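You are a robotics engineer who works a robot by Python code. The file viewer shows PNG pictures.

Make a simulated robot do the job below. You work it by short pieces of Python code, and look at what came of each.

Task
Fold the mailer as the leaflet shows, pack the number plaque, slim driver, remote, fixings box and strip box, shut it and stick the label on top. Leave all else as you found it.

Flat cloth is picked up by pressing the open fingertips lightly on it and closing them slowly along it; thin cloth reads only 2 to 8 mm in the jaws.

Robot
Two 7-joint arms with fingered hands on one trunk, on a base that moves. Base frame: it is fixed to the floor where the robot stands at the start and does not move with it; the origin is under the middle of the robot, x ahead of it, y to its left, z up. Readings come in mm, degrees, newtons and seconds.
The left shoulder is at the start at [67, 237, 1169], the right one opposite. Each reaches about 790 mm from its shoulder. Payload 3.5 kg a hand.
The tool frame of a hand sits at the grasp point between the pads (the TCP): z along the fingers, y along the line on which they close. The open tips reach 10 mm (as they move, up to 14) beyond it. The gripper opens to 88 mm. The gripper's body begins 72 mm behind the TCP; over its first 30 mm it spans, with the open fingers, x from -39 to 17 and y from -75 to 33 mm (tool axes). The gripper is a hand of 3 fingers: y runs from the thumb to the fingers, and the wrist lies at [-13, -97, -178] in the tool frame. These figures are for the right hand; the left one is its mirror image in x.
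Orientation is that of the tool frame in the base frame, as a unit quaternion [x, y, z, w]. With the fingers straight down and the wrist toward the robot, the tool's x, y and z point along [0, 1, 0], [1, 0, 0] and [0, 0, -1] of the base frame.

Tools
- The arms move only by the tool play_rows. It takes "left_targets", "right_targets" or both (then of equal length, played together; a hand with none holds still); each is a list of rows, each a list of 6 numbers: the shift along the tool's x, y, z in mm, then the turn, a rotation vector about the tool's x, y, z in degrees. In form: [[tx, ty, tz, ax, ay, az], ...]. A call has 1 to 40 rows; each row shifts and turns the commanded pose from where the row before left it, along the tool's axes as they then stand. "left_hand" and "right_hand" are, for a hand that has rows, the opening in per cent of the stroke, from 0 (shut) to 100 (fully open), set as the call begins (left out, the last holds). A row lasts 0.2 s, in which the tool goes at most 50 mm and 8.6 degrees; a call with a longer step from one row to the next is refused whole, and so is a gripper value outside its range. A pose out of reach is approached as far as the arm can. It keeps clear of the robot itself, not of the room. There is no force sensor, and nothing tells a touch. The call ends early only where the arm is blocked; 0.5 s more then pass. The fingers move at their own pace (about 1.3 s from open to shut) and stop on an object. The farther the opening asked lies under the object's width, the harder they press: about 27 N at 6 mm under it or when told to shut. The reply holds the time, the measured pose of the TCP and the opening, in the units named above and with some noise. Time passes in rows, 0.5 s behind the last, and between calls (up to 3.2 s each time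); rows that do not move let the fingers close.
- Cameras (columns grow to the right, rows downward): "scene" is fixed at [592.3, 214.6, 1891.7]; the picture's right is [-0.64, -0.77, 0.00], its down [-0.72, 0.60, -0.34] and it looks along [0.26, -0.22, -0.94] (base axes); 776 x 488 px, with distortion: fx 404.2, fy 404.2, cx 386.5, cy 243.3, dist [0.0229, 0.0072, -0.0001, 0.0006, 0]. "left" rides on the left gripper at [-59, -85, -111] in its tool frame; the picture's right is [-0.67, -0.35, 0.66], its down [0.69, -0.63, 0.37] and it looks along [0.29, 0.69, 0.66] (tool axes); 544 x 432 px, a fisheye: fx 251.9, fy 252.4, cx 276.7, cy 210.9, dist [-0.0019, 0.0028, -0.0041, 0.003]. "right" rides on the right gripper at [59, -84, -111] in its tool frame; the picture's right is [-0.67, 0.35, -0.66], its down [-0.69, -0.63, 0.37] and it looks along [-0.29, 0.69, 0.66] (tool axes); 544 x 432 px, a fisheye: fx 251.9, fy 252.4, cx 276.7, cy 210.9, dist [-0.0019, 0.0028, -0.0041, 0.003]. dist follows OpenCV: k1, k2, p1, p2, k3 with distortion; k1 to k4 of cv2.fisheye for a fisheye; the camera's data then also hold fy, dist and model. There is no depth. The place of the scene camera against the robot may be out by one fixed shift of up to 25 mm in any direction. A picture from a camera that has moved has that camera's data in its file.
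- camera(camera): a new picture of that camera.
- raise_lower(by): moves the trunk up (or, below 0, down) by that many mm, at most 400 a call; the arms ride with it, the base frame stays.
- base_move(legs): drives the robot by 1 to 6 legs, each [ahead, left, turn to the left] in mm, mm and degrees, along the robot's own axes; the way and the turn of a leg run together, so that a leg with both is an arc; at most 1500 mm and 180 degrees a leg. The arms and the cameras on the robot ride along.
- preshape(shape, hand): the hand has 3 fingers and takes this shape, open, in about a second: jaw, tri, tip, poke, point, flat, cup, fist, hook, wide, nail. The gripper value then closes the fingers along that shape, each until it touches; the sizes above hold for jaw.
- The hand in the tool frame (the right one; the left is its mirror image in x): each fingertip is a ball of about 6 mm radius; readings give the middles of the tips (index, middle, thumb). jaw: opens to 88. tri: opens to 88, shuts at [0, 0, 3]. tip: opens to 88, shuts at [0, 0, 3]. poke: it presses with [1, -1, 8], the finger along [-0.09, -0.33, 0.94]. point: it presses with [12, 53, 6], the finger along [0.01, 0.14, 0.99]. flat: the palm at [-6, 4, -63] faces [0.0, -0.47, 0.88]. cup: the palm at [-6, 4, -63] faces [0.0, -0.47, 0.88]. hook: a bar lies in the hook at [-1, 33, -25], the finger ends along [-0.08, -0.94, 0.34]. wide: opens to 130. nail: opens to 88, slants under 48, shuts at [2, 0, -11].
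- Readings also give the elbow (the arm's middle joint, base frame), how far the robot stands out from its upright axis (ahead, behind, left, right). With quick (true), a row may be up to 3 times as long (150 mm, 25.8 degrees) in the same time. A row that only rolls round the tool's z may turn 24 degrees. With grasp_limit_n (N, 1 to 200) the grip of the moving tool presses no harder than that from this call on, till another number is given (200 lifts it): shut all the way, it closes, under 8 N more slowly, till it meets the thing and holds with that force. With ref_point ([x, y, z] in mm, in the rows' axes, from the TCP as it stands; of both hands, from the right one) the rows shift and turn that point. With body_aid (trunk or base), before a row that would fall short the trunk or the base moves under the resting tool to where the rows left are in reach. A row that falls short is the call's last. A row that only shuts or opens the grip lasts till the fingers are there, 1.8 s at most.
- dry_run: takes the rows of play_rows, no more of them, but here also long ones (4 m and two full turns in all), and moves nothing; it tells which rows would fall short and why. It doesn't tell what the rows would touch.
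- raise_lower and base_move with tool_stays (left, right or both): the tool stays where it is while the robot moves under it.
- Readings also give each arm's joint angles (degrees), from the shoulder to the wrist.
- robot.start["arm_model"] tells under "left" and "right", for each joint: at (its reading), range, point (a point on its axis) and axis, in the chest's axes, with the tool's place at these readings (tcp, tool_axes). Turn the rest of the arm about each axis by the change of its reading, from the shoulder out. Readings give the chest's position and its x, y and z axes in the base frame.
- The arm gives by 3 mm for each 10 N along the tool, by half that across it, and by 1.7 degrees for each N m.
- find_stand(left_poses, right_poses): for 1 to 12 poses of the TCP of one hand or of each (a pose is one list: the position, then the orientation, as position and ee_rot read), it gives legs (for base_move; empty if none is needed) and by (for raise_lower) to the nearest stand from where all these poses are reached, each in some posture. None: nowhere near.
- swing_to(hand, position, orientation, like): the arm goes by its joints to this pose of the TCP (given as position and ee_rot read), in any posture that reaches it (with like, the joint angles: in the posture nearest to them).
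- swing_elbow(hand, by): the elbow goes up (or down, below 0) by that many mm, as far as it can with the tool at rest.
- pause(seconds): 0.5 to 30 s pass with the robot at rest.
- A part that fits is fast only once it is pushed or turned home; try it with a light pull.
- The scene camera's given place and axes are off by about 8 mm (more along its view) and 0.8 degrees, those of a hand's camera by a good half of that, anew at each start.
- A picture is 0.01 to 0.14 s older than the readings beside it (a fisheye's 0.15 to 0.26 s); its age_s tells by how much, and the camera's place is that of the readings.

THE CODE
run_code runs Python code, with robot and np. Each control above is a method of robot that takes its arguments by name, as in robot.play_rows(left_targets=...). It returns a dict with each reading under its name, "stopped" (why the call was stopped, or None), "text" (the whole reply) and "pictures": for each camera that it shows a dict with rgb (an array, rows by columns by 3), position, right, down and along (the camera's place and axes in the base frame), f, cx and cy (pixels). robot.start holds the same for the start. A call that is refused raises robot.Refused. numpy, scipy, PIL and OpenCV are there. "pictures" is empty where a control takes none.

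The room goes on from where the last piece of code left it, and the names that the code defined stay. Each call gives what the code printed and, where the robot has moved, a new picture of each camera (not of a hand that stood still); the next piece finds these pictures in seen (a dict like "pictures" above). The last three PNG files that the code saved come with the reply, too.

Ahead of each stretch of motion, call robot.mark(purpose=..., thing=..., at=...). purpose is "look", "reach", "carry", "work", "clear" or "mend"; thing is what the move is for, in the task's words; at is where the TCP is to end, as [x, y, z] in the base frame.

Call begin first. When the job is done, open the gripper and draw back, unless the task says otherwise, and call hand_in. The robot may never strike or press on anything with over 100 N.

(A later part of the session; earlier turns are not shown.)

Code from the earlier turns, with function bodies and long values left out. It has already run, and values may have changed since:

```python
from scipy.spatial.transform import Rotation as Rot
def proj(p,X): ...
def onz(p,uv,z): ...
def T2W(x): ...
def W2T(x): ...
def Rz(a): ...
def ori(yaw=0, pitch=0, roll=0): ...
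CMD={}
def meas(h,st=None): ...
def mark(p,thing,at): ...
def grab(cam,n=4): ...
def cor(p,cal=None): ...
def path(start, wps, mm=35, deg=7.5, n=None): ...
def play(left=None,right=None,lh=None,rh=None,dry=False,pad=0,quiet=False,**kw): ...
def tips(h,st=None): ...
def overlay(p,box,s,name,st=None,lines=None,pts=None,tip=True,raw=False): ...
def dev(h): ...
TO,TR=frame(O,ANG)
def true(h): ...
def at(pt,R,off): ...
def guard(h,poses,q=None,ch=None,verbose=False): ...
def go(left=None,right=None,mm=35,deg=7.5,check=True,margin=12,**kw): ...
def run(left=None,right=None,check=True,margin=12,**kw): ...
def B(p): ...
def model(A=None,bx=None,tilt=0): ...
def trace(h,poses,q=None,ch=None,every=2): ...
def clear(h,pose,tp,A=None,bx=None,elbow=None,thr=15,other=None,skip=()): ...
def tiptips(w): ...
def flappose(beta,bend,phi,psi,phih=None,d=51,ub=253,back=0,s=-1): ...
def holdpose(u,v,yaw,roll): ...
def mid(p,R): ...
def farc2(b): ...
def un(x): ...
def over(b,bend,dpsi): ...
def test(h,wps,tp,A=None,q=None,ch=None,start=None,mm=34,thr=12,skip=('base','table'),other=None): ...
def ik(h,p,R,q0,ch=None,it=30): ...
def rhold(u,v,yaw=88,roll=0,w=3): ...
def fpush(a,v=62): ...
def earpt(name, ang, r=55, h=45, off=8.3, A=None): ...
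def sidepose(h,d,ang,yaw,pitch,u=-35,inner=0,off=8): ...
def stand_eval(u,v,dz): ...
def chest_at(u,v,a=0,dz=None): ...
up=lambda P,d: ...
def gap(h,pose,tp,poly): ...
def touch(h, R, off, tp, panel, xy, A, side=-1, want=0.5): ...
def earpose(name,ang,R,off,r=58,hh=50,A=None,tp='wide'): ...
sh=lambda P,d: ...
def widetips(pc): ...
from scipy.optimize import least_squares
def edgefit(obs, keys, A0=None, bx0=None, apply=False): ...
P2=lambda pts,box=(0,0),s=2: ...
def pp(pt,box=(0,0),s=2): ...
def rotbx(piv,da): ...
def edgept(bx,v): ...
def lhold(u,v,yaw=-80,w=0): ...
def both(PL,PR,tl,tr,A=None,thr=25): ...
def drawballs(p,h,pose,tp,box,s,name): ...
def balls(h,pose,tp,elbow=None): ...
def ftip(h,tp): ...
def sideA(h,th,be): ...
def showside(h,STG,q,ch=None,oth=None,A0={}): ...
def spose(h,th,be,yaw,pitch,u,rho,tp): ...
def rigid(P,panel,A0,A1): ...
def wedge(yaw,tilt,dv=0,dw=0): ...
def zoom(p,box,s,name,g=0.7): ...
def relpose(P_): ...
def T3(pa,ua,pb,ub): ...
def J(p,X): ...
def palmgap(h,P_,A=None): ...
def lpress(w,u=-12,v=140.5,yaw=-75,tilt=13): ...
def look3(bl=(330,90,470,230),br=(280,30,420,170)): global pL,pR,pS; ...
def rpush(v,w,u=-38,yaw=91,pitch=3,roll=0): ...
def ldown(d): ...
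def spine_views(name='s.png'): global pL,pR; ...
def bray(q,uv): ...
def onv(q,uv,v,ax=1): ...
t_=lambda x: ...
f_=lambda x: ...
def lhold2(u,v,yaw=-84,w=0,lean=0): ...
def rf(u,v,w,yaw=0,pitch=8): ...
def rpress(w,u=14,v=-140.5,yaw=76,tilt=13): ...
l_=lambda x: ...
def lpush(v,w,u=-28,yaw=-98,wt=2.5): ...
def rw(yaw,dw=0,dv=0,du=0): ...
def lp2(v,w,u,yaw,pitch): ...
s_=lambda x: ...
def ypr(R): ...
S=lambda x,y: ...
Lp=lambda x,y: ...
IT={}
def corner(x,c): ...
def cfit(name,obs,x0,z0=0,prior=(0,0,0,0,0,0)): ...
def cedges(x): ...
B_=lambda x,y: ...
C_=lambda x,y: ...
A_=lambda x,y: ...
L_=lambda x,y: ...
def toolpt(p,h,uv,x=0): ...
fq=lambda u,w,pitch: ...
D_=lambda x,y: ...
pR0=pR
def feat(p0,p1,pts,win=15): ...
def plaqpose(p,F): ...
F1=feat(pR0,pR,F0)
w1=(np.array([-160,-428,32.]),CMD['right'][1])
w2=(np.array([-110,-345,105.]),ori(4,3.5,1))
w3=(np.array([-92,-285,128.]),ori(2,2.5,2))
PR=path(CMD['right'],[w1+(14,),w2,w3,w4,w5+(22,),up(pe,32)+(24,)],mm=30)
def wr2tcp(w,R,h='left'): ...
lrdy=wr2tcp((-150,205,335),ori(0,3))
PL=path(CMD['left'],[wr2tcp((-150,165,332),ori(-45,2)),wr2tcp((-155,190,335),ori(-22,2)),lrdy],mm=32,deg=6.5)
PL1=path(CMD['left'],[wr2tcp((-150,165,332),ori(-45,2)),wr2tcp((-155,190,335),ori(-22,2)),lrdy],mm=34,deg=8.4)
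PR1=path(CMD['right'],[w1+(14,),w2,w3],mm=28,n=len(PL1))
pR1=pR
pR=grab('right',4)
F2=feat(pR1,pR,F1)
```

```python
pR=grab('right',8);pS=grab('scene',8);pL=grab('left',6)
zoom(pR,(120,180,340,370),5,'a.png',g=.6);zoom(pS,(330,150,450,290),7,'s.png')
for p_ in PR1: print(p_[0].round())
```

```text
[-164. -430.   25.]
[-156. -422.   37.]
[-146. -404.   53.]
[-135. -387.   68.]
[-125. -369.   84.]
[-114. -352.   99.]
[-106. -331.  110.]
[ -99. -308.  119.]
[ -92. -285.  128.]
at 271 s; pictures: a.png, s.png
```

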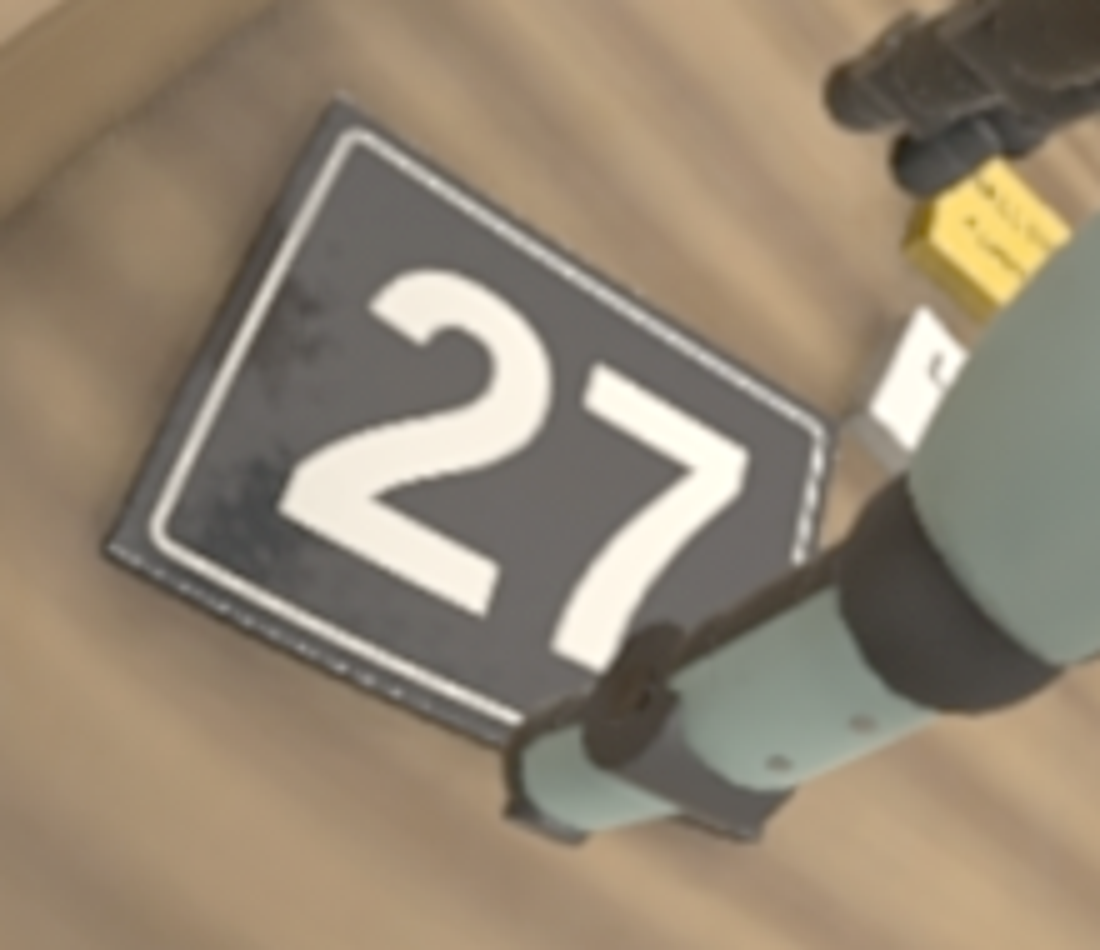

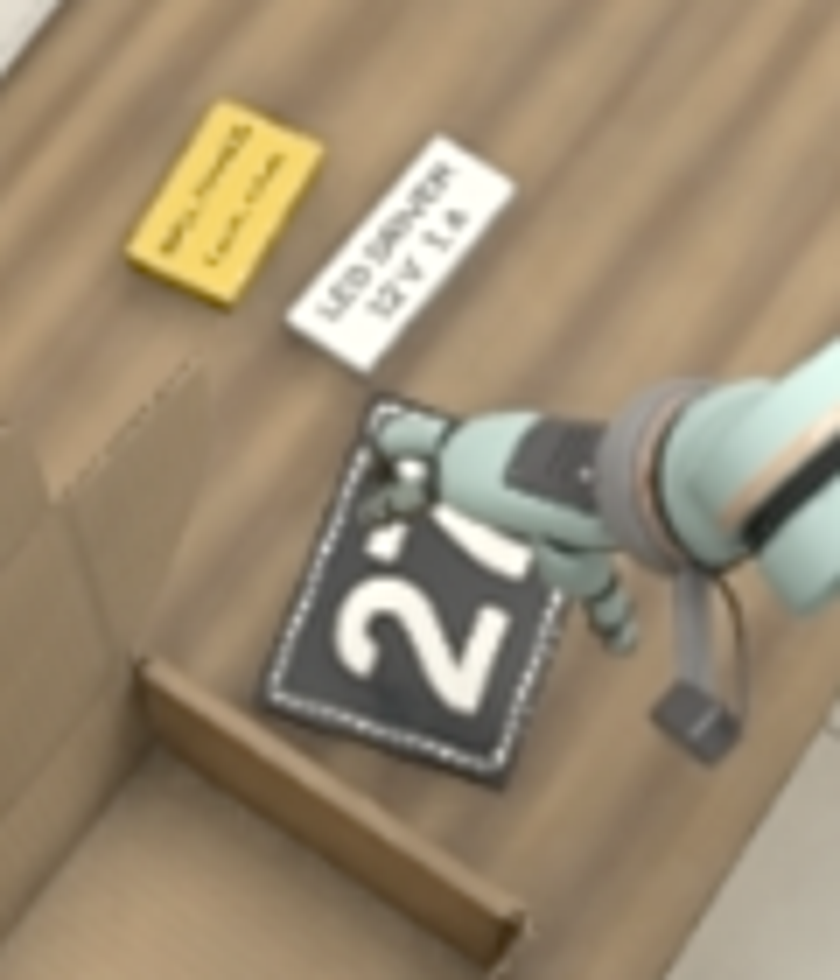

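```python
A2=lambda x,y:pp((x,y),(120,180),5);S2=lambda x,y:pp((x,y),(330,150),7)
cfit('plaque',[(pR,(1,1,1),A2(338,90)),(pR,(-1,1,1),A2(105,545)),(pR,(-1,-1,1),A2(757,838)),(pR,(1,-1,1),A2(842,425)),(pS,(1,1,1),S2(258,703)),(pS,(-1,1,1),S2(503,782)),(pS,(1,-1,1),S2(373,389))],[-60,-300,14,105,146,9],prior=(0,0,0,0,0,1))
M=model();overlay(pR,(0,0,544,432),2,'r.png',lines=[M[k] for k in('base','front','back','lid','lr')]+cedges(IT['plaque'])+cedges(IT['driver']))
zoom(pR0,(95,210,165,280),14,'a.png',g=.45);zoom(pR1,(95,210,165,280),14,'b.png',g=.45)
```

```text
plaque u,v,a,du,dv,h [ -48.3 -306.4   12.8  108.7  148.5    9.1] res [-0.1  0.7 -0.  -0.3  0.3  0.2 -0.4 -0.5 -0.8 -0.4  0.2  0.5  0.5 -0.2]
at 271 s; pictures: r.png, a.png, b.png
```

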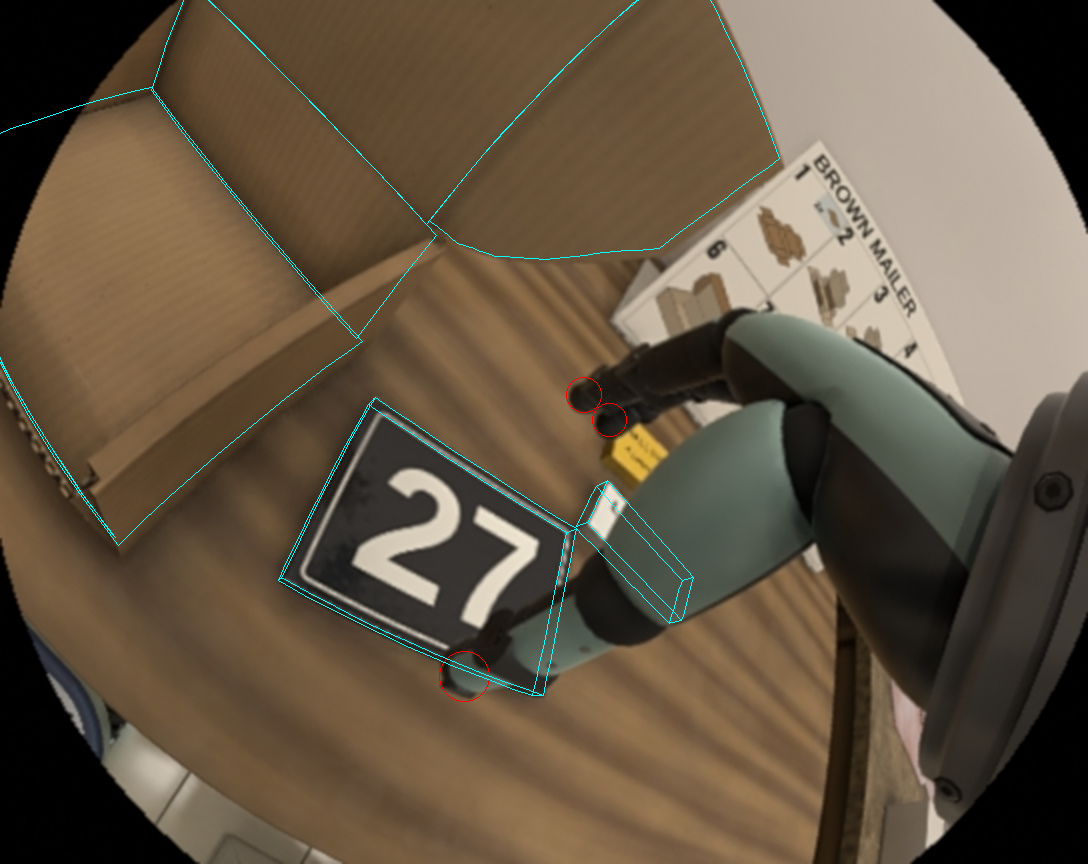

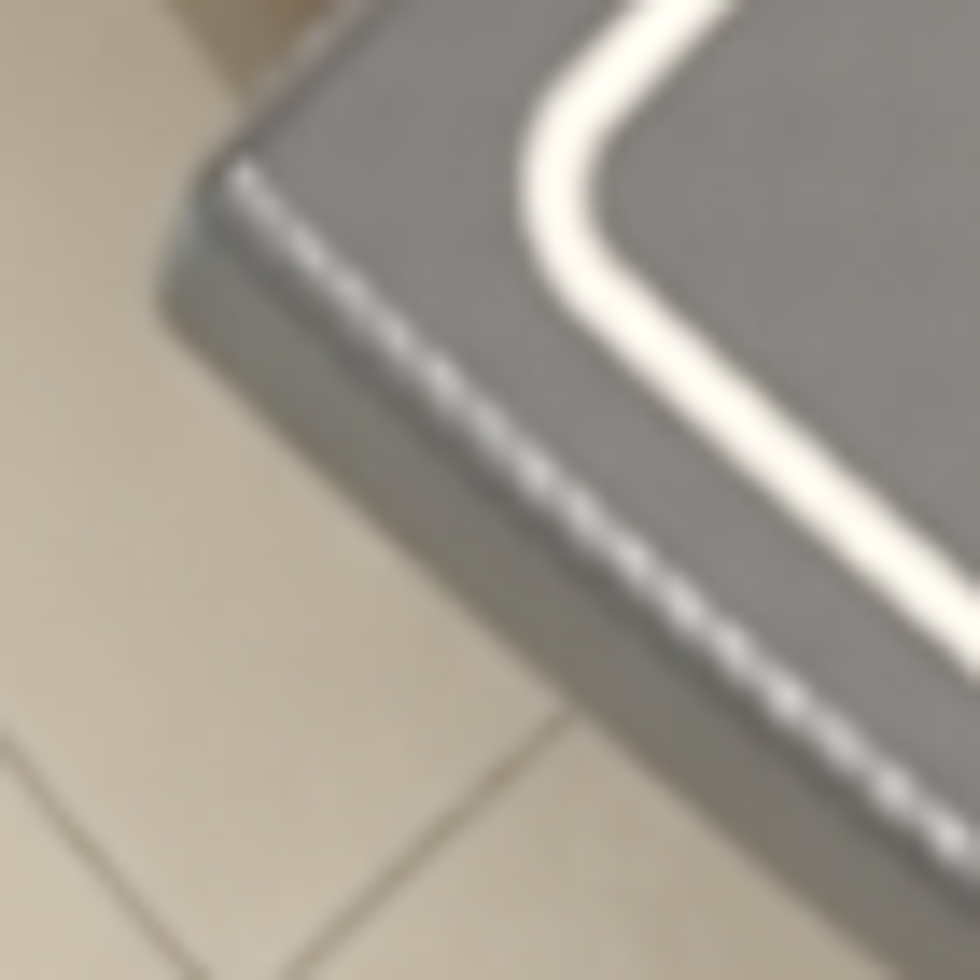

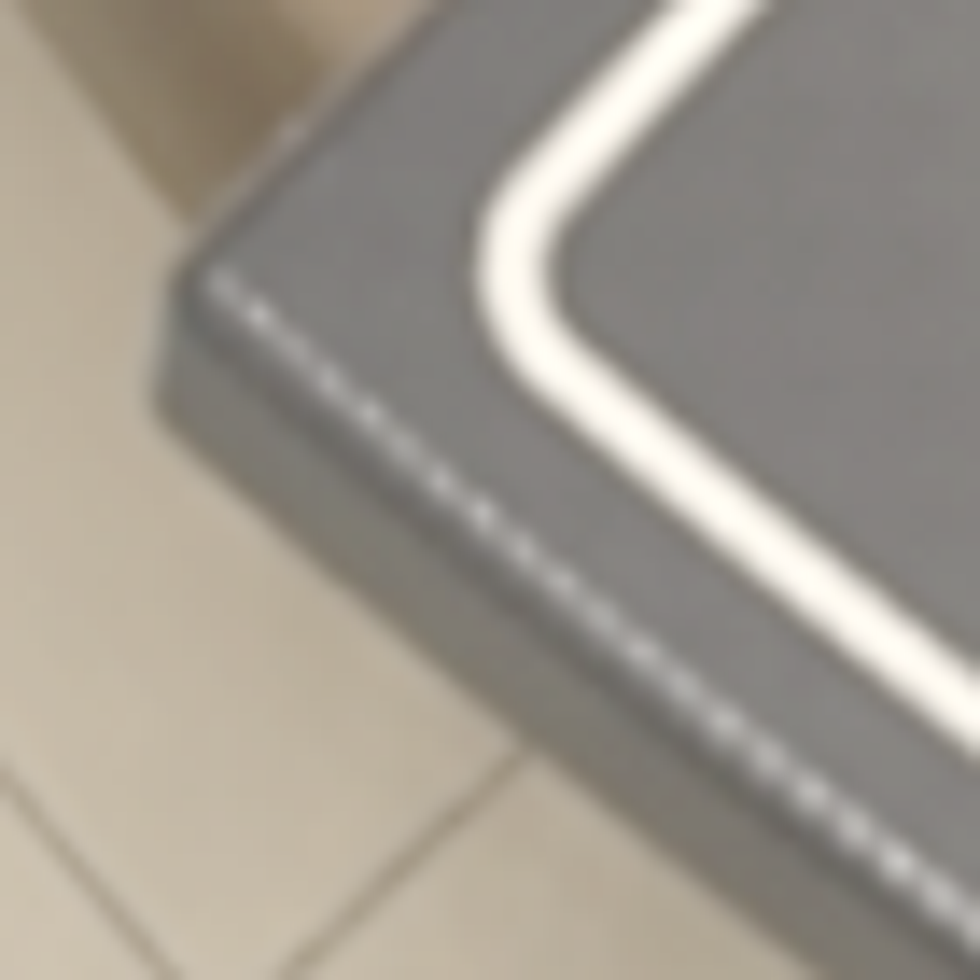

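```python
x=IT['plaque'];FT=np.array([-2,62.7,-5.5])
def fq(c,a,w,pitch,gap=0,lat=0): # plaque centre c, plaque yaw a
    return at(np.array([c[0],c[1],w])+Rz(a)@np.array([53.3+6+gap,lat,0]),ori(a-3,pitch),FT)
c=np.array(x[:2]);a=x[2]
P1=path(CMD['right'],[fq(c,a,60,0,5),fq(c,a,20,0,4.5)+(25,),fq(c,a,7.3,0,4)+(13,)],mm=34)
n1=len(P1);cc=c.copy();ws=[]
for i in range(8):
    aa=a-4*(i+.5)/8;cc=cc-14.8*np.array([np.cos(np.radians(aa)),np.sin(np.radians(aa))])
    ws.append(fq(cc,a-4*(i+1)/8,7.3,0 if i<7 else 2.5))
print(cc);ws.append(fq(cc-[3,.4],a-4,6.5,4.6));P2=ws
for p_ in P2: print(p_[0].round(1),(p_[0]+p_[1]@np.array([0,-63,-6])).round(1))
trace('right',P1+P2);guard('right',P1+P2)
for p_ in P1: print(clear('right',p_,widetips(88),thr=30,skip=('base','table')),end='')
print(dev('right'),true('right')[0])
```

```text
[-164.57750803 -328.50508398]
[ -67.  -305.1    1.8] [-129.2 -315.3    7.8]
[ -81.4 -308.2    1.8] [-143.7 -317.8    7.8]
[ -95.9 -311.1    1.8] [-158.2 -320.1    7.8]
[-110.4 -313.9    1.8] [-172.8 -322.4    7.8]
[-124.9 -316.5    1.8] [-187.4 -324.5    7.8]
[-139.4 -319.1    1.8] [-202.  -326.5    7.8]
[-154.  -321.5    1.8] [-216.6 -328.4    7.8]
[-168.3 -323.7   -0.9] [-231.1 -330.1    2.3]
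[-170.9 -324.1   -4. ] [-233.9 -330.5   -3.1]
   0 [ -77. -290.  103.] q [ 15.  46. -27. 110.  46. -75.  58.] el [-417. -474.  268.] wr [-178. -315.  278.] e 0.000
   2 [ -48. -301.   54.] q [ 20.  44. -32.  95.  47. -62.  45.] el [-394. -462.  268.] wr [-141. -330.  232.] e 0.000
   4 [ -48. -301.   13.] q [ 19.  41. -34.  88.  42. -55.  41.] el [-395. -448.  255.] wr [-142. -330.  191.] e 0.000
   6 [ -67. -305.    2.] q [ 16.  41. -33.  90.  40. -53.  42.] el [-412. -452.  251.] wr [-161. -333.  180.] e 0.000
   8 [ -96. -311.    2.] q [ 11.  43. -32.  96.  37. -54.  45.] el [-439. -462.  250.] wr [-190. -338.  180.] e 0.000
   10 [-125. -317.    2.] q [  5.  44. -30. 101.  34. -55.  48.] el [-466. -470.  251.] wr [-219. -341.  180.] e 0.000
   12 [-154. -321.    2.] q [ -0.  45. -29. 106.  32. -55.  50.] el [-494. -476.  253.] wr [-249. -345.  180.] e 0.000
   14 [-171. -324.   -4.] q [ -6.  44. -27. 107.  22. -48.  50.] el [-525. -472.  250.] wr [-280. -348.  165.] e 0.000
right clear {'block': 29, 'wall': 688, 'table': 241, 'lim': 33} e 0.001 end q [ -6.  44. -27. 107.  22. -48.  50.] elbow [-525. -472.  250.] wrist [-280. -348.  165.]
{}{}{}{}{}{}(array([3.3, 1.2, 0.4]), array([ 0.19, -0.02,  0.05])) [ -89.46761348 -283.79389478  128.23518018]
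at 271 s; pictures: none, as the robot has not moved
```

```python
CMD['right']=sh(CMD['right'],[2,.5,.5])
FT=np.array([-2,66.6,-8.6])
P1=path(CMD['right'],[fq(c,a,60,0,7),fq(c,a,24,0,7)+(25,),fq(c,a,10.5,0,6.5)+(13,)],mm=34)
mark('mend','number plaque',P1[-1][0])
r=run(right=P1,rh=93)
pR=grab('right',6);overlay(pR,(0,100,400,432),2.7,'a.png',lines=cedges(IT['plaque']));print(true('right')[0])
for t in tips('right'): print((Rz(-x[2])@(t-[x[0],x[1],0])).round(1))
```

```text
right clear {'block': 37, 'wall': 687, 'table': 242, 'lim': 33} e 0.001 end q [ 19.  40. -34.  86.  41. -53.  40.] elbow [-397. -445.  252.] wrist [-144. -330.  180.]
dry 6 rows ok
t 272.4 stopped None base [-528.1  -30.3    0.3] chest z 1254.9
left [-42.7 191.8 163. ]  err [ 1.1 -0.2  0.6] rot [ 0.   0.2 -0.1] w 56.2 wide elbow [-383.  330.  225.] q [  20.   27.  -15.  112.   46. -100.   59.]
    tips [[-4.8, 34.4, 2.4], [8.9, 35.0, 2.5], [-0.4, -35.7, 1.8]] -> [[-8.2, 186.9, 162.2], [-7.6, 200.6, 162.2], [-78.2, 191.4, 159.4]]
right [ -50.5 -300.7    1.6]  err [-0.4  0.5 -0.3] rot [0.1 0.4 0. ] w 122.4 wide elbow [-399. -444.  251.] q [ 18.  40. -34.  87.  41. -54.  41.]
    tips [[5.0, 65.0, -8.8], [-10.2, 66.8, -8.8], [0.4, -67.3, -8.7]] -> [[12.8, -284.8, 10.0], [17.2, -299.4, 9.9], [-116.8, -311.8, 10.7]]
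[ -50.38095123 -301.02655378    0.23783769]
[64.4  7.6 10. ]
[65.4 -7.7  9.9]
[-68.    9.9  10.7]
at 272 s; pictures: scene, right, a.png
```

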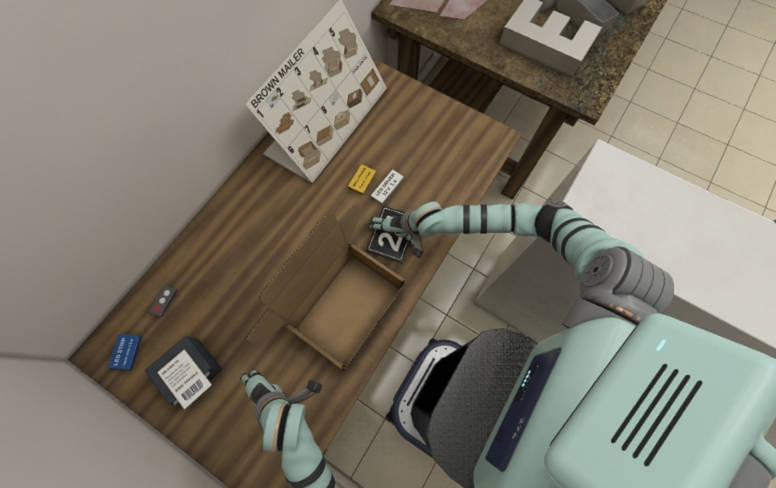

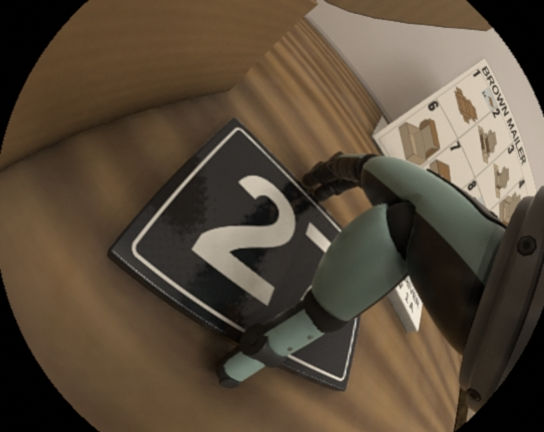

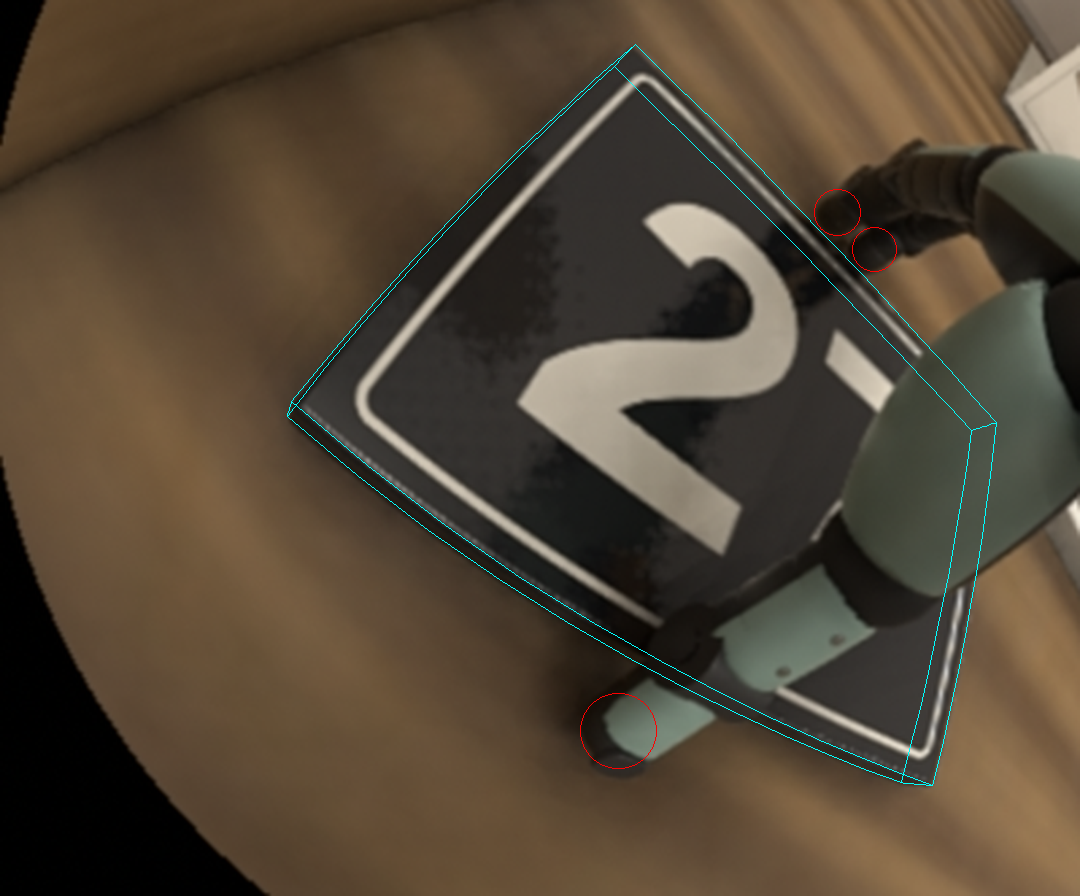

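```python
FT=np.array([-2,62.7,-5.5])
cc=c.copy();ws=[fq(cc,a,8,0,1.5,-1)]
for i in range(7):
    aa=a-4*(i+.5)/7;cc=cc-16.5*np.array([np.cos(np.radians(aa)),np.sin(np.radians(aa))])
    ws.append(fq(cc,a-4*(i+1)/7,8,0 if i<6 else 1.0,0,-1))
ws.append(fq(cc-[4,.6],a-4,7.5,3.5,0,-1));ws.append(fq(cc-[5,.8],a-4,7.2,4.8,0,-1))
for p_ in ws: print(p_[0].round(1),(p_[0]+p_[1]@np.array([0,-63,-6])).round(1))
mark('mend','number plaque',ws[-1][0])
r=run(right=ws,rh=87)
pR=grab('right',8);overlay(pR,(0,100,400,432),2.7,'a.png',lines=[[(-211,-200,0),(-211,-350,0),(-211,-450,0),(-211,-650,0)]]);print(true('right')[0])
```

```text
[ -50.9 -302.6    2.5] [-113.  -313.3    8.5]
[ -68.4 -306.5    2.5] [-130.6 -316.5    8.5]
[ -84.5 -309.8    2.5] [-146.8 -319.3    8.5]
[-100.7 -313.     2.5] [-163.1 -321.8    8.5]
[-116.9 -316.1    2.5] [-179.3 -324.3    8.5]
[-133.1 -319.     2.5] [-195.6 -326.5    8.5]
[-149.3 -321.7    2.5] [-211.9 -328.6    8.5]
[-165.4 -324.2    1.4] [-228.2 -330.5    6.3]
[-169.1 -324.8   -1.8] [-232.  -331.1    0.3]
[-169.9 -325.    -3.5] [-232.8 -331.3   -2.8]
right clear {'block': 29, 'wall': 704, 'table': 243, 'lim': 36} e 0.001 end q [ -6.  44. -27. 107.  22. -48.  50.] elbow [-525. -472.  249.] wrist [-279. -349.  166.]
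dry 10 rows ok
t 274.8 stopped None base [-528.1  -30.2    0.3] chest z 1254.8
left [-42.6 192.  162.7]  err [ 1.2 -0.   0.3] rot [ 0.   0.2 -0.1] w 56.2 wide elbow [-383.  332.  226.] q [  20.   27.  -15.  112.   46. -100.   59.]
    tips [[-4.8, 34.4, 2.4], [8.9, 35.0, 2.5], [-0.4, -35.7, 1.8]] -> [[-8.1, 187.1, 161.9], [-7.5, 200.8, 161.9], [-78.2, 191.6, 159.1]]
right [-169.1 -325.4   -2.3]  err [ 0.7 -0.4  1.2] rot [ 0.3  0.4 -0.2] w 114.9 wide elbow [-524. -472.  248.] q [ -7.  44. -26. 108.  23. -49.  50.]
    tips [[4.8, 63.1, -7.5], [-8.9, 64.5, -4.6], [0.1, -63.2, -6.1]] -> [[-107.6, -314.6, 10.1], [-104.6, -328.1, 7.2], [-232.3, -331.4, -1.2]]
[-168.53031175 -323.82183738   -1.95305204]
at 275 s; pictures: scene, right, a.png
```

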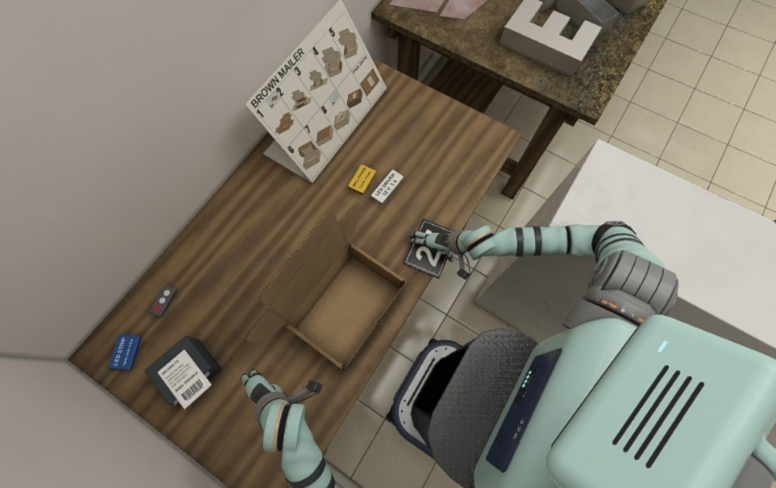

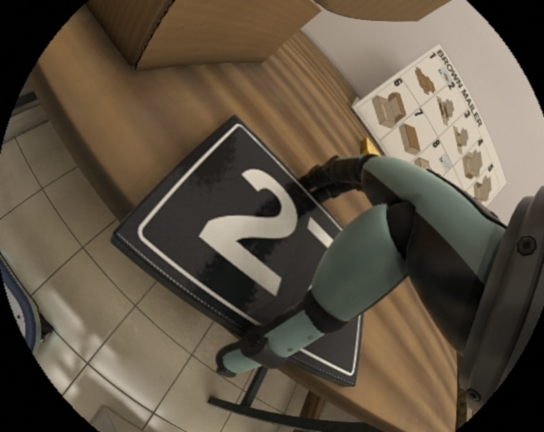

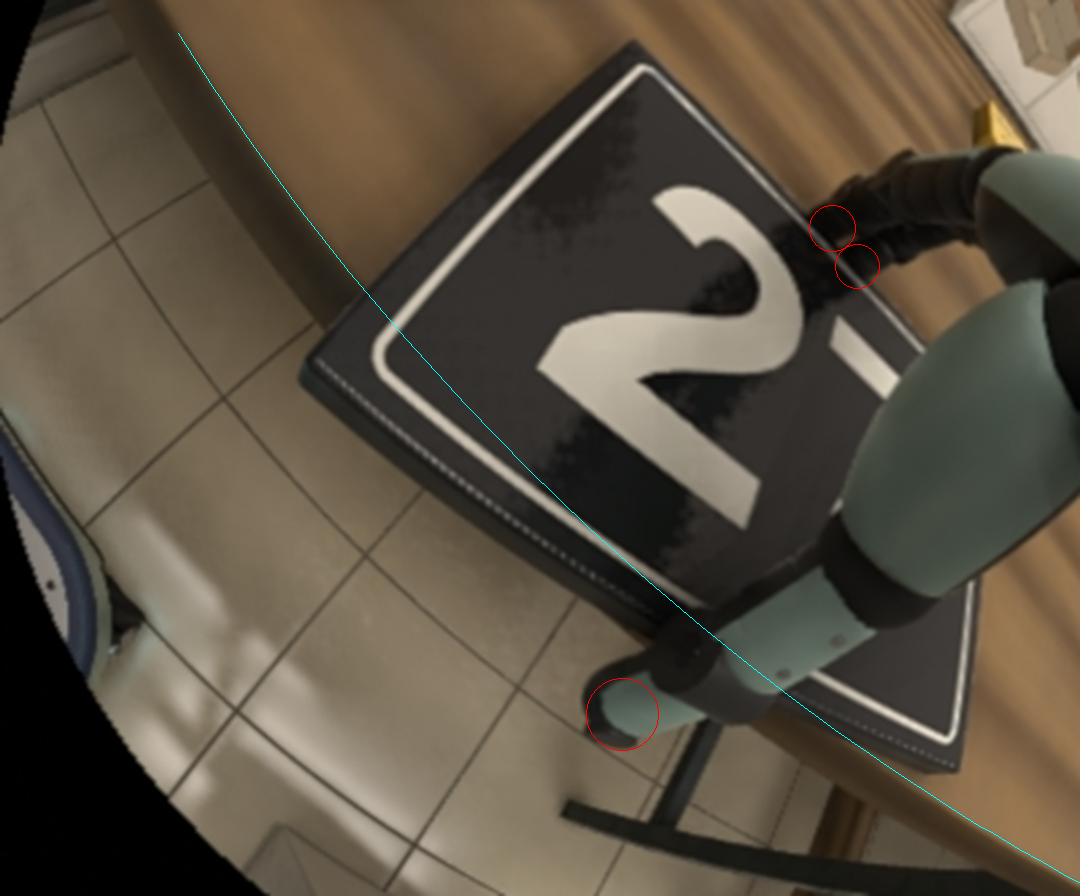

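```python
ob2=[(pR,(1,1,1),D_(635,40)),(pR,(-1,1,1),D_(309,356)),(pR,(-1,-1,1),D_(962,766))]
cfit('plaque',ob2,[-165,-328,8,105,144,10],prior=(0,0,0,0,0,5));x=IT['plaque']
pm,Rm=meas('right');ft=CMD['right'][0]+CMD['right'][1]@FT
loc=lambda t:(Rz(-x[2])@(t-[x[0],x[1],0])).round(1)
print(loc(ft),loc(CMD['right'][0]+CMD['right'][1]@np.array([0,-63,-6])))
l=loc(ft);b4=at(np.array([x[0],x[1],0])+Rz(x[2])@np.array([l[0]-.3,-1.0,4.6]),ori(x[2]-.3,4.3),FT)
print(b4[0],CMD['right'][0],loc(b4[0]+b4[1]@np.array([0,-63,-6])))
```

```text
plaque u,v,a,du,dv,h [-164.1 -327.9    8.8  107.9  149.    10. ] res [-0.5 -0.6  0.5  0.  -0.2  0.5]
[56.6 -1.5  7.2] [-68.5   7.1  -2.8]
[-170.02970202 -327.45580161   -5.58568441] [-169.87582413 -324.95548658   -3.5273115 ] [-69.1   1.7  -4.3]
at 275 s; pictures: none, as the robot has not moved
```

```python
r=run(right=[b4]);print(true('right')[0])
r=run(right=[b4]*5,rh=70)
pR0=pR=grab('right',8);overlay(pR,(0,100,400,432),2.7,'a.png');print(true('right')[0])
pL=grab('left',2)
```

```text
right clear {'block': 36, 'wall': 729, 'table': 330, 'lim': 37} e 0.000 end q [ -5.  46. -28. 106.  25. -45.  47.] elbow [-520. -479.  256.] wrist [-277. -356.  164.]
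dry 1 rows ok
t 275.5 stopped None base [-528.1  -30.2    0.3] chest z 1253.1
left [-43.8 192.9 163.2]  err [0.  0.9 0.8] rot [ 0.   0.2 -0.1] w 56.2 wide elbow [-383.  332.  226.] q [  20.   27.  -15.  112.   46. -100.   59.]
    tips [[-4.8, 34.4, 2.4], [8.9, 35.0, 2.5], [-0.4, -35.7, 1.8]] -> [[-9.3, 188.0, 162.4], [-8.7, 201.7, 162.4], [-79.4, 192.5, 159.6]]
right [-168.8 -326.1   -2.1]  err [1.3 1.3 3.5] rot [-0.1  0.2 -0.3] w 114.8 wide elbow [-519. -479.  256.] q [ -6.  46. -28. 108.  25. -47.  48.]
    tips [[4.9, 63.2, -6.4], [-8.9, 64.5, -4.6], [2.4, -63.5, -4.9]] -> [[-107.5, -312.4, 8.7], [-104.1, -325.9, 7.0], [-232.1, -332.8, -1.8]]
[-168.1941806  -325.92538111   -3.81995627]
right clear {'block': 35, 'wall': 729, 'table': 330, 'lim': 37} e 0.000 end q [ -5.  46. -28. 106.  25. -46.  47.] elbow [-520. -479.  256.] wrist [-277. -356.  164.]
dry 5 rows ok
t 277.0 stopped None base [-528.1  -30.2    0.3] chest z 1253.1
left [-43.7 192.8 163.3]  err [0.1 0.8 0.9] rot [ 0.   0.2 -0.1] w 56.2 wide elbow [-383.  332.  226.] q [  20.   27.  -15.  112.   46. -100.   59.]
    tips [[-4.8, 34.4, 2.4], [8.9, 35.0, 2.5], [-0.4, -35.7, 1.8]] -> [[-9.3, 187.9, 162.5], [-8.6, 201.6, 162.5], [-79.3, 192.4, 159.7]]
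right [-168.9 -326.4   -2.1]  err [1.1 1.1 3.5] rot [ 0.2  0.1 -0.4] w 113.8 wide elbow [-523. -481.  255.] q [ -6.  46. -27. 108.  25. -47.  48.]
    tips [[4.9, 63.2, -6.4], [-8.9, 64.5, -4.6], [0.3, -61.7, -6.3]] -> [[-107.7, -312.8, 8.9], [-104.3, -326.3, 7.2], [-230.4, -334.8, -0.4]]
[-168.3669431  -325.86902154   -3.93587274]
at 277 s; pictures: scene, a.png
```

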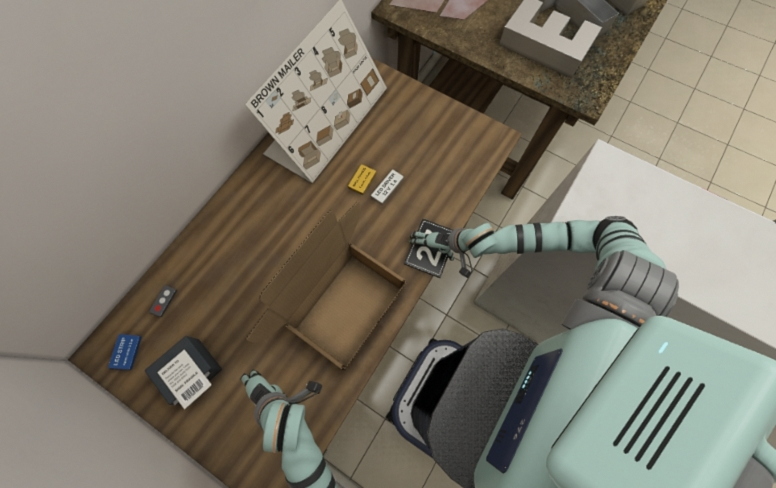

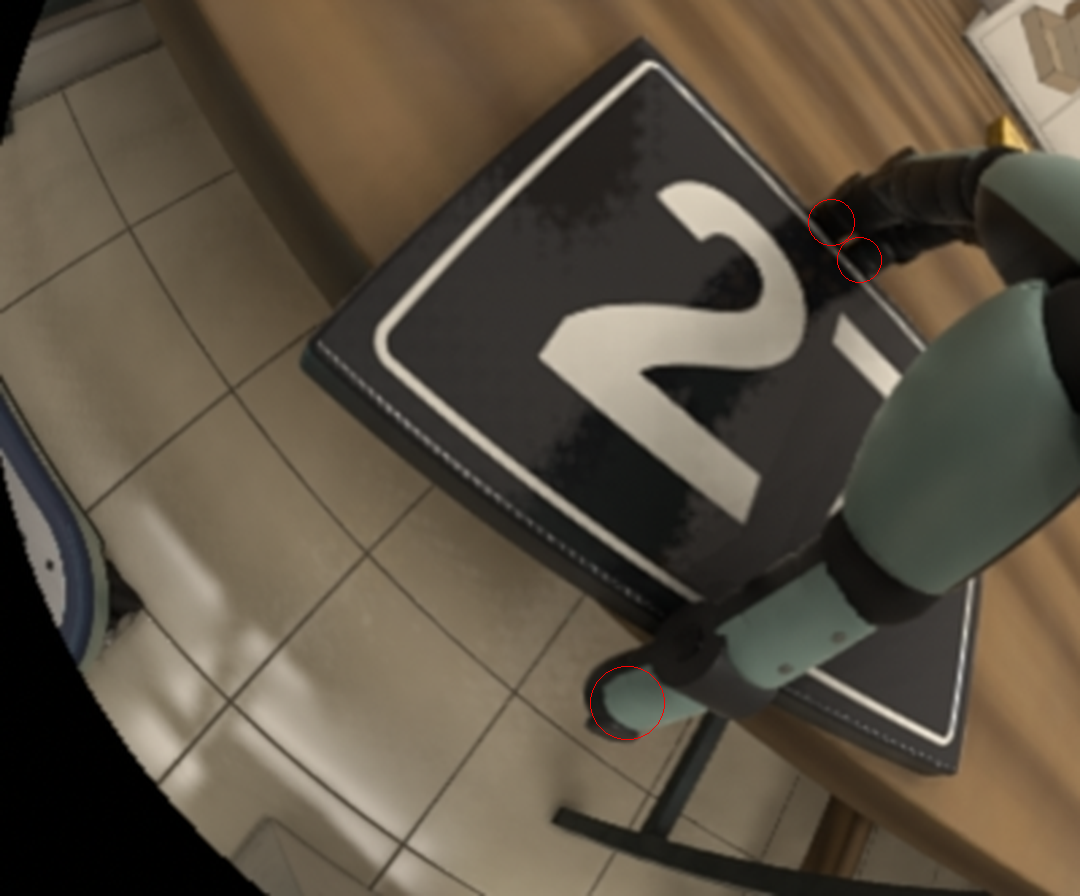

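```python
r=play(right=[b4],rh=0)
pR=grab('right',8);overlay(pR,(0,100,400,432),2.7,'a.png');print(true('right')[0])
print(r['text'])
```

```text
t 277.7 stopped None base [-528.1  -30.2    0.3] chest z 1253.1
left [-43.8 192.9 163.3]  err [0.  0.9 0.9] rot [ 0.   0.2 -0.1] w 56.2 wide elbow [-383.  332.  226.] q [  20.   27.  -15.  112.   46. -100.   59.]
    tips [[-4.8, 34.4, 2.4], [8.9, 35.0, 2.5], [-0.4, -35.7, 1.8]] -> [[-9.3, 188.0, 162.5], [-8.7, 201.7, 162.5], [-79.4, 192.5, 159.7]]
right [-168.9 -326.4   -1.9]  err [1.1 1.1 3.7] rot [ 0.   0.3 -0.3] w 113.1 wide elbow [-518. -482.  257.] q [ -6.  46. -27. 108.  25. -47.  48.]
    tips [[4.9, 63.2, -6.4], [-9.1, 63.6, -5.1], [0.4, -59.9, -4.8]] -> [[-107.7, -312.6, 8.9], [-105.2, -326.4, 7.6], [-228.5, -334.6, -1.3]]
[-168.44110773 -325.81791645   -3.82058817]
clock: 277.7
left_position: [773.6, 418.4, 942.2]
left_ee_rot: [0.588, 0.809, 0.02, 0.014]
left_gripper_width: 56.2
left_shape: wide
left_fingertips: [[-4.8, 34.4, 2.4], [8.9, 35.0, 2.5], [-0.4, -35.7, 1.8]]
left_joint angles: [20.3, 27.1, -15.2, 111.7, 45.6, -99.5, 58.7]
left_elbow: [408.3, 446.0, 1004.8]
right_position: [815.5, -114.1, 777.0]
right_ee_rot: [0.528, 0.849, 0.03, 0.018]
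right_gripper_width: 113.1
right_shape: wide
right_fingertips: [[4.9, 63.2, -6.4], [-9.1, 63.6, -5.1], [0.4, -59.9, -4.8]]
right_joint angles: [-5.9, 46.4, -27.4, 107.8, 25.3, -47.0, 47.7]
right_elbow: [532.3, -370.1, 1035.7]
right joints allow a turn about the tool's z of: [80.0, -40.0]
trunk travel left (down, up): [-329.0, 125.0]
robot x, y, heading: [382.3, 56.2, 18.4]
stands out: [546.0, 255.0, 434.0, 527.0]
chest position: [364.8, 50.0, 1253.1]
chest axes: [[0.9493, 0.3113, -0.0437], [-0.3117, 0.9502, -0.0005], [0.0414, 0.0141, 0.999]]
at 278 s; pictures: scene, a.png
```

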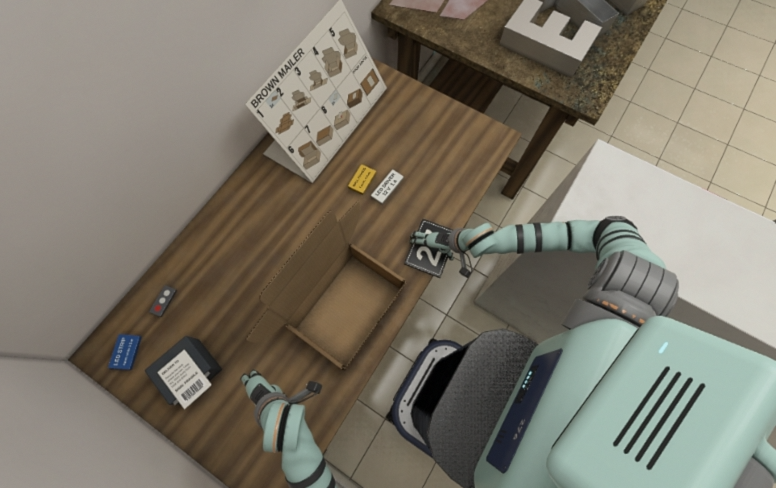

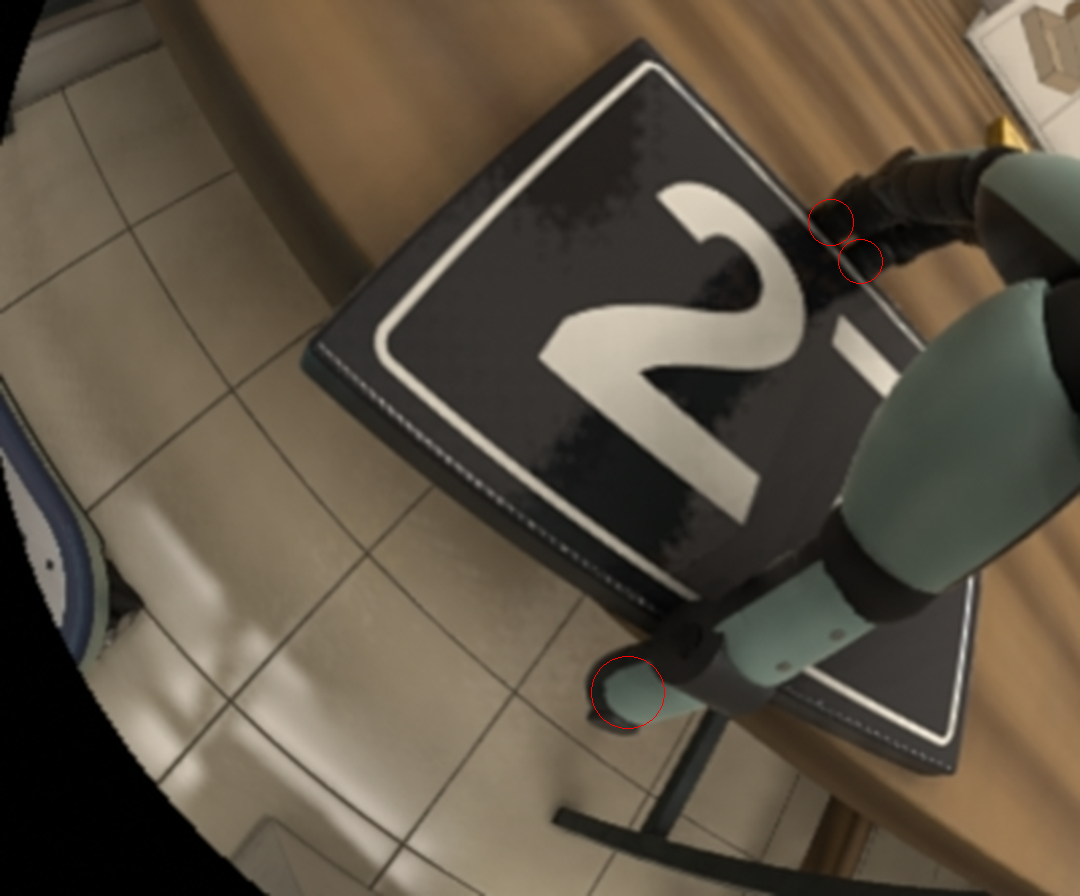

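```python
r=play(right=[b4]*5)
pR0=pR=grab('right',8);overlay(pR,(0,100,400,432),2.7,'a.png');print(true('right')[0])
```

```text
t 279.2 stopped None base [-528.1  -30.3    0.3] chest z 1253.1
left [-44.  192.9 163.5]  err [-0.2  0.9  1.1] rot [ 0.1  0.2 -0.1] w 56.2 wide elbow [-383.  332.  226.] q [  20.   27.  -15.  112.   46. -100.   59.]
    tips [[-4.8, 34.4, 2.4], [8.9, 35.0, 2.5], [-0.4, -35.7, 1.8]] -> [[-9.5, 188.0, 162.7], [-8.9, 201.7, 162.7], [-79.6, 192.5, 159.9]]
right [-169.9 -327.    -1.5]  err [0.1 0.4 4.1] rot [ 0.1  0.2 -0.3] w 112.6 wide elbow [-521. -481.  255.] q [ -6.  46. -27. 108.  25. -47.  48.]
    tips [[4.9, 63.2, -6.4], [-9.1, 63.6, -5.1], [-0.3, -58.1, -4.3]] -> [[-108.6, -313.3, 9.4], [-106.2, -327.1, 8.1], [-227.5, -335.6, -1.4]]
[-170.35605546 -327.21137318   -2.92632399]
at 279 s; pictures: scene, a.png
```

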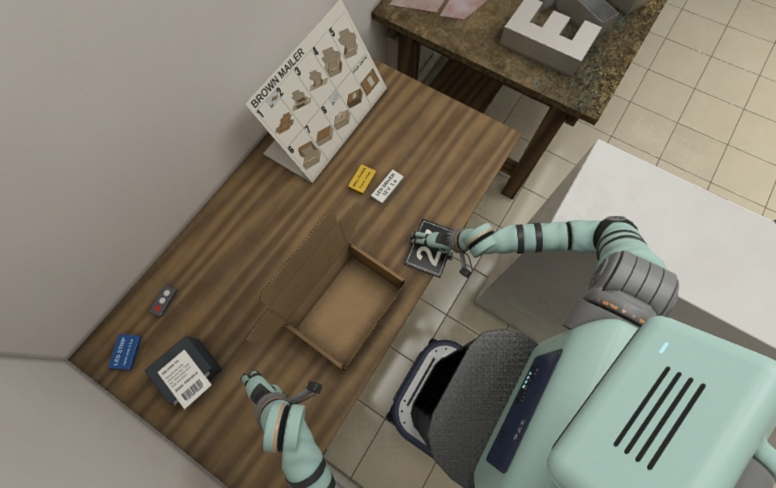

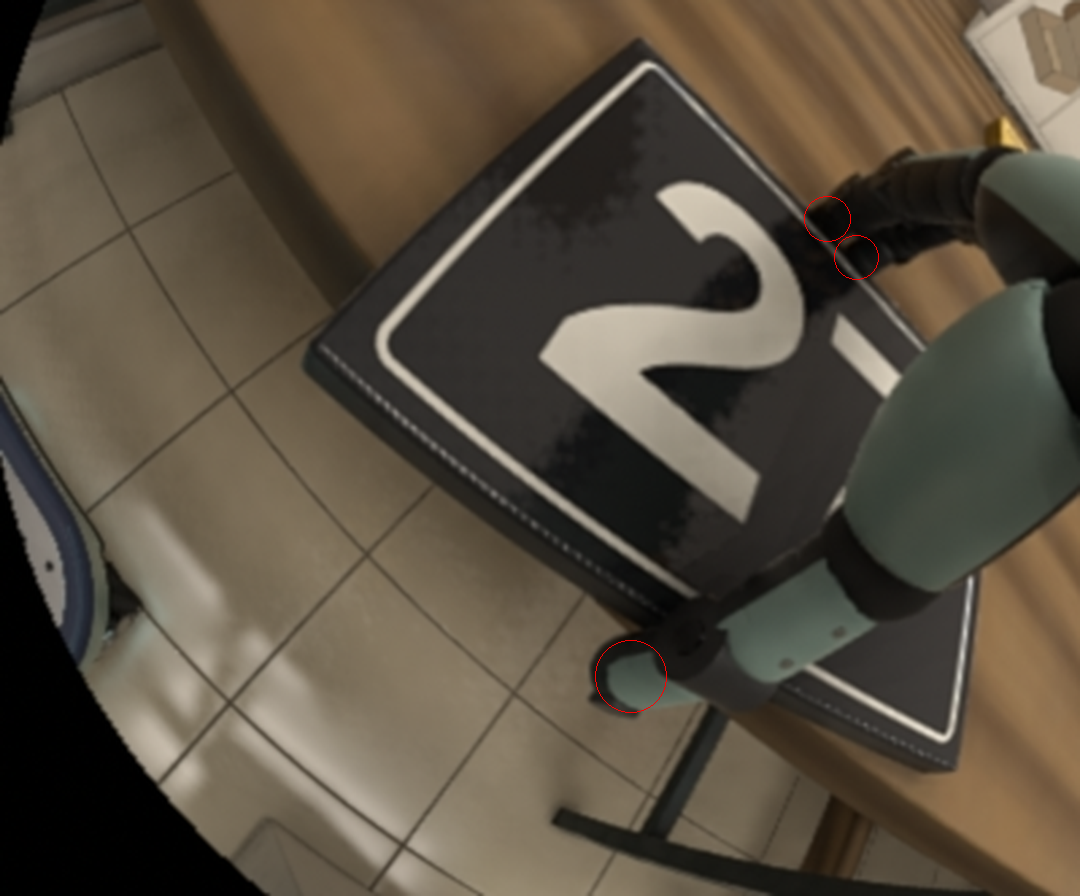

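```python
F0=np.array([D_(*x_) for x_ in[(650,65),(380,345),(540,357),(658,194),(745,521),(760,477),(839,315),(945,740),(700,240)]])
X0=np.array([np.ravel(W2T(x_)) for x_ in onz(cor(pR0),F0,T2W([0,0,10])[2])])
def camframe(p):
    q=cor(p);return np.ravel(W2T(q['position'])),TR.T@np.stack([q['right'],q['down'],q['along']],1)
def relpose(p,F):
    # motion of the plaque against the hand since pR0, in plaque axes (x across, y along, z up)
    c=np.array([IT['plaque'][0],IT['plaque'][1],10]);Q=Rz(IT['plaque'][2])
    f=lambda x:((X0-c)@Q@Rot.from_rotvec(np.radians(x[3:])).as_matrix().T+x[:3])@Q.T+c
    s=least_squares(lambda x:np.concatenate([proj(cor(pR0),T2W(X))[0] for X in f(x)])-F.ravel(),np.zeros(6),loss='soft_l1');x=s.x
    print('shift',x[:3].round(2),'rot',x[3:].round(2),'far edge dz %.2f near %.2f'%(x[2]-53*np.radians(x[4]),x[2]+53*np.radians(x[4])),'rms',s.fun.std().round(2));return x
mark('carry','number plaque',B([5,0,8]))
r=go(right=[up(b4,13)],mm=5)
pR1=grab('right',6);F1=feat(pR0,pR1,F0);relpose(pR1,F1)
r=play(right=[CMD['right']]*8)
pR2=grab('right',6);F2=feat(pR1,pR2,F1);relpose(pR2,F2)
overlay(pR2,(0,100,400,432),2.7,'a.png')
```

```text
right clear {'block': 37, 'wall': 729, 'table': 331, 'lim': 35} e 0.000 end q [ -5.  48. -27. 109.  27. -48.  48.] elbow [-520. -484.  260.] wrist [-277. -356.  177.]
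dry 3 rows ok
t 280.2 stopped None base [-528.1  -30.3    0.3] chest z 1254.6
left [-43.9 191.9 163.6]  err [-0.1 -0.1  1.2] rot [ 0.1  0.3 -0.1] w 56.2 wide elbow [-383.  332.  226.] q [  20.   27.  -15.  112.   46. -100.   59.]
    tips [[-4.8, 34.4, 2.4], [8.9, 35.0, 2.5], [-0.4, -35.7, 1.8]] -> [[-9.4, 187.0, 162.8], [-8.8, 200.7, 162.8], [-79.5, 191.6, 160.1]]
right [-170.2 -328.1    7.2]  err [-0.2 -0.6 -0.2] rot [0.1 0.  0.1] w 112.5 wide elbow [-524. -485.  259.] q [ -6.  48. -27. 110.  26. -48.  48.]
    tips [[5.8, 63.8, -5.5], [-9.1, 63.6, -5.1], [-1.4, -56.7, -3.0]] -> [[-108.6, -313.0, 17.4], [-106.5, -327.7, 17.0], [-226.2, -337.9, 5.9]]
shift [ 0.48 -0.19 -1.47] rot [-2.9  -0.63  0.48] far edge dz -0.89 near -2.06 rms 0.19
t 282.0 stopped None base [-528.1  -30.3    0.3] chest z 1254.6
left [-43.7 191.9 163.3]  err [ 0.1 -0.1  0.9] rot [ 0.1  0.3 -0.1] w 56.2 wide elbow [-383.  332.  226.] q [  20.   27.  -15.  112.   46. -100.   59.]
    tips [[-4.8, 34.4, 2.4], [8.9, 35.0, 2.5], [-0.4, -35.7, 1.8]] -> [[-9.2, 187.0, 162.5], [-8.6, 200.7, 162.5], [-79.3, 191.6, 159.8]]
right [-169.9 -328.1    7.1]  err [ 0.1 -0.6 -0.3] rot [0.1 0.  0.1] w 112.9 wide elbow [-524. -485.  259.] q [ -6.  48. -27. 110.  26. -48.  48.]
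    tips [[5.8, 62.1, -6.0], [-9.1, 63.6, -5.1], [1.8, -57.4, -3.2]] -> [[-110.0, -313.2, 17.7], [-106.2, -327.7, 16.9], [-227.0, -334.8, 6.0]]
shift [ 0.44  0.37 -1.39] rot [-2.75 -0.41  0.02] far edge dz -1.01 near -1.76 rms 0.17
at 282 s; pictures: scene, right, a.png
```

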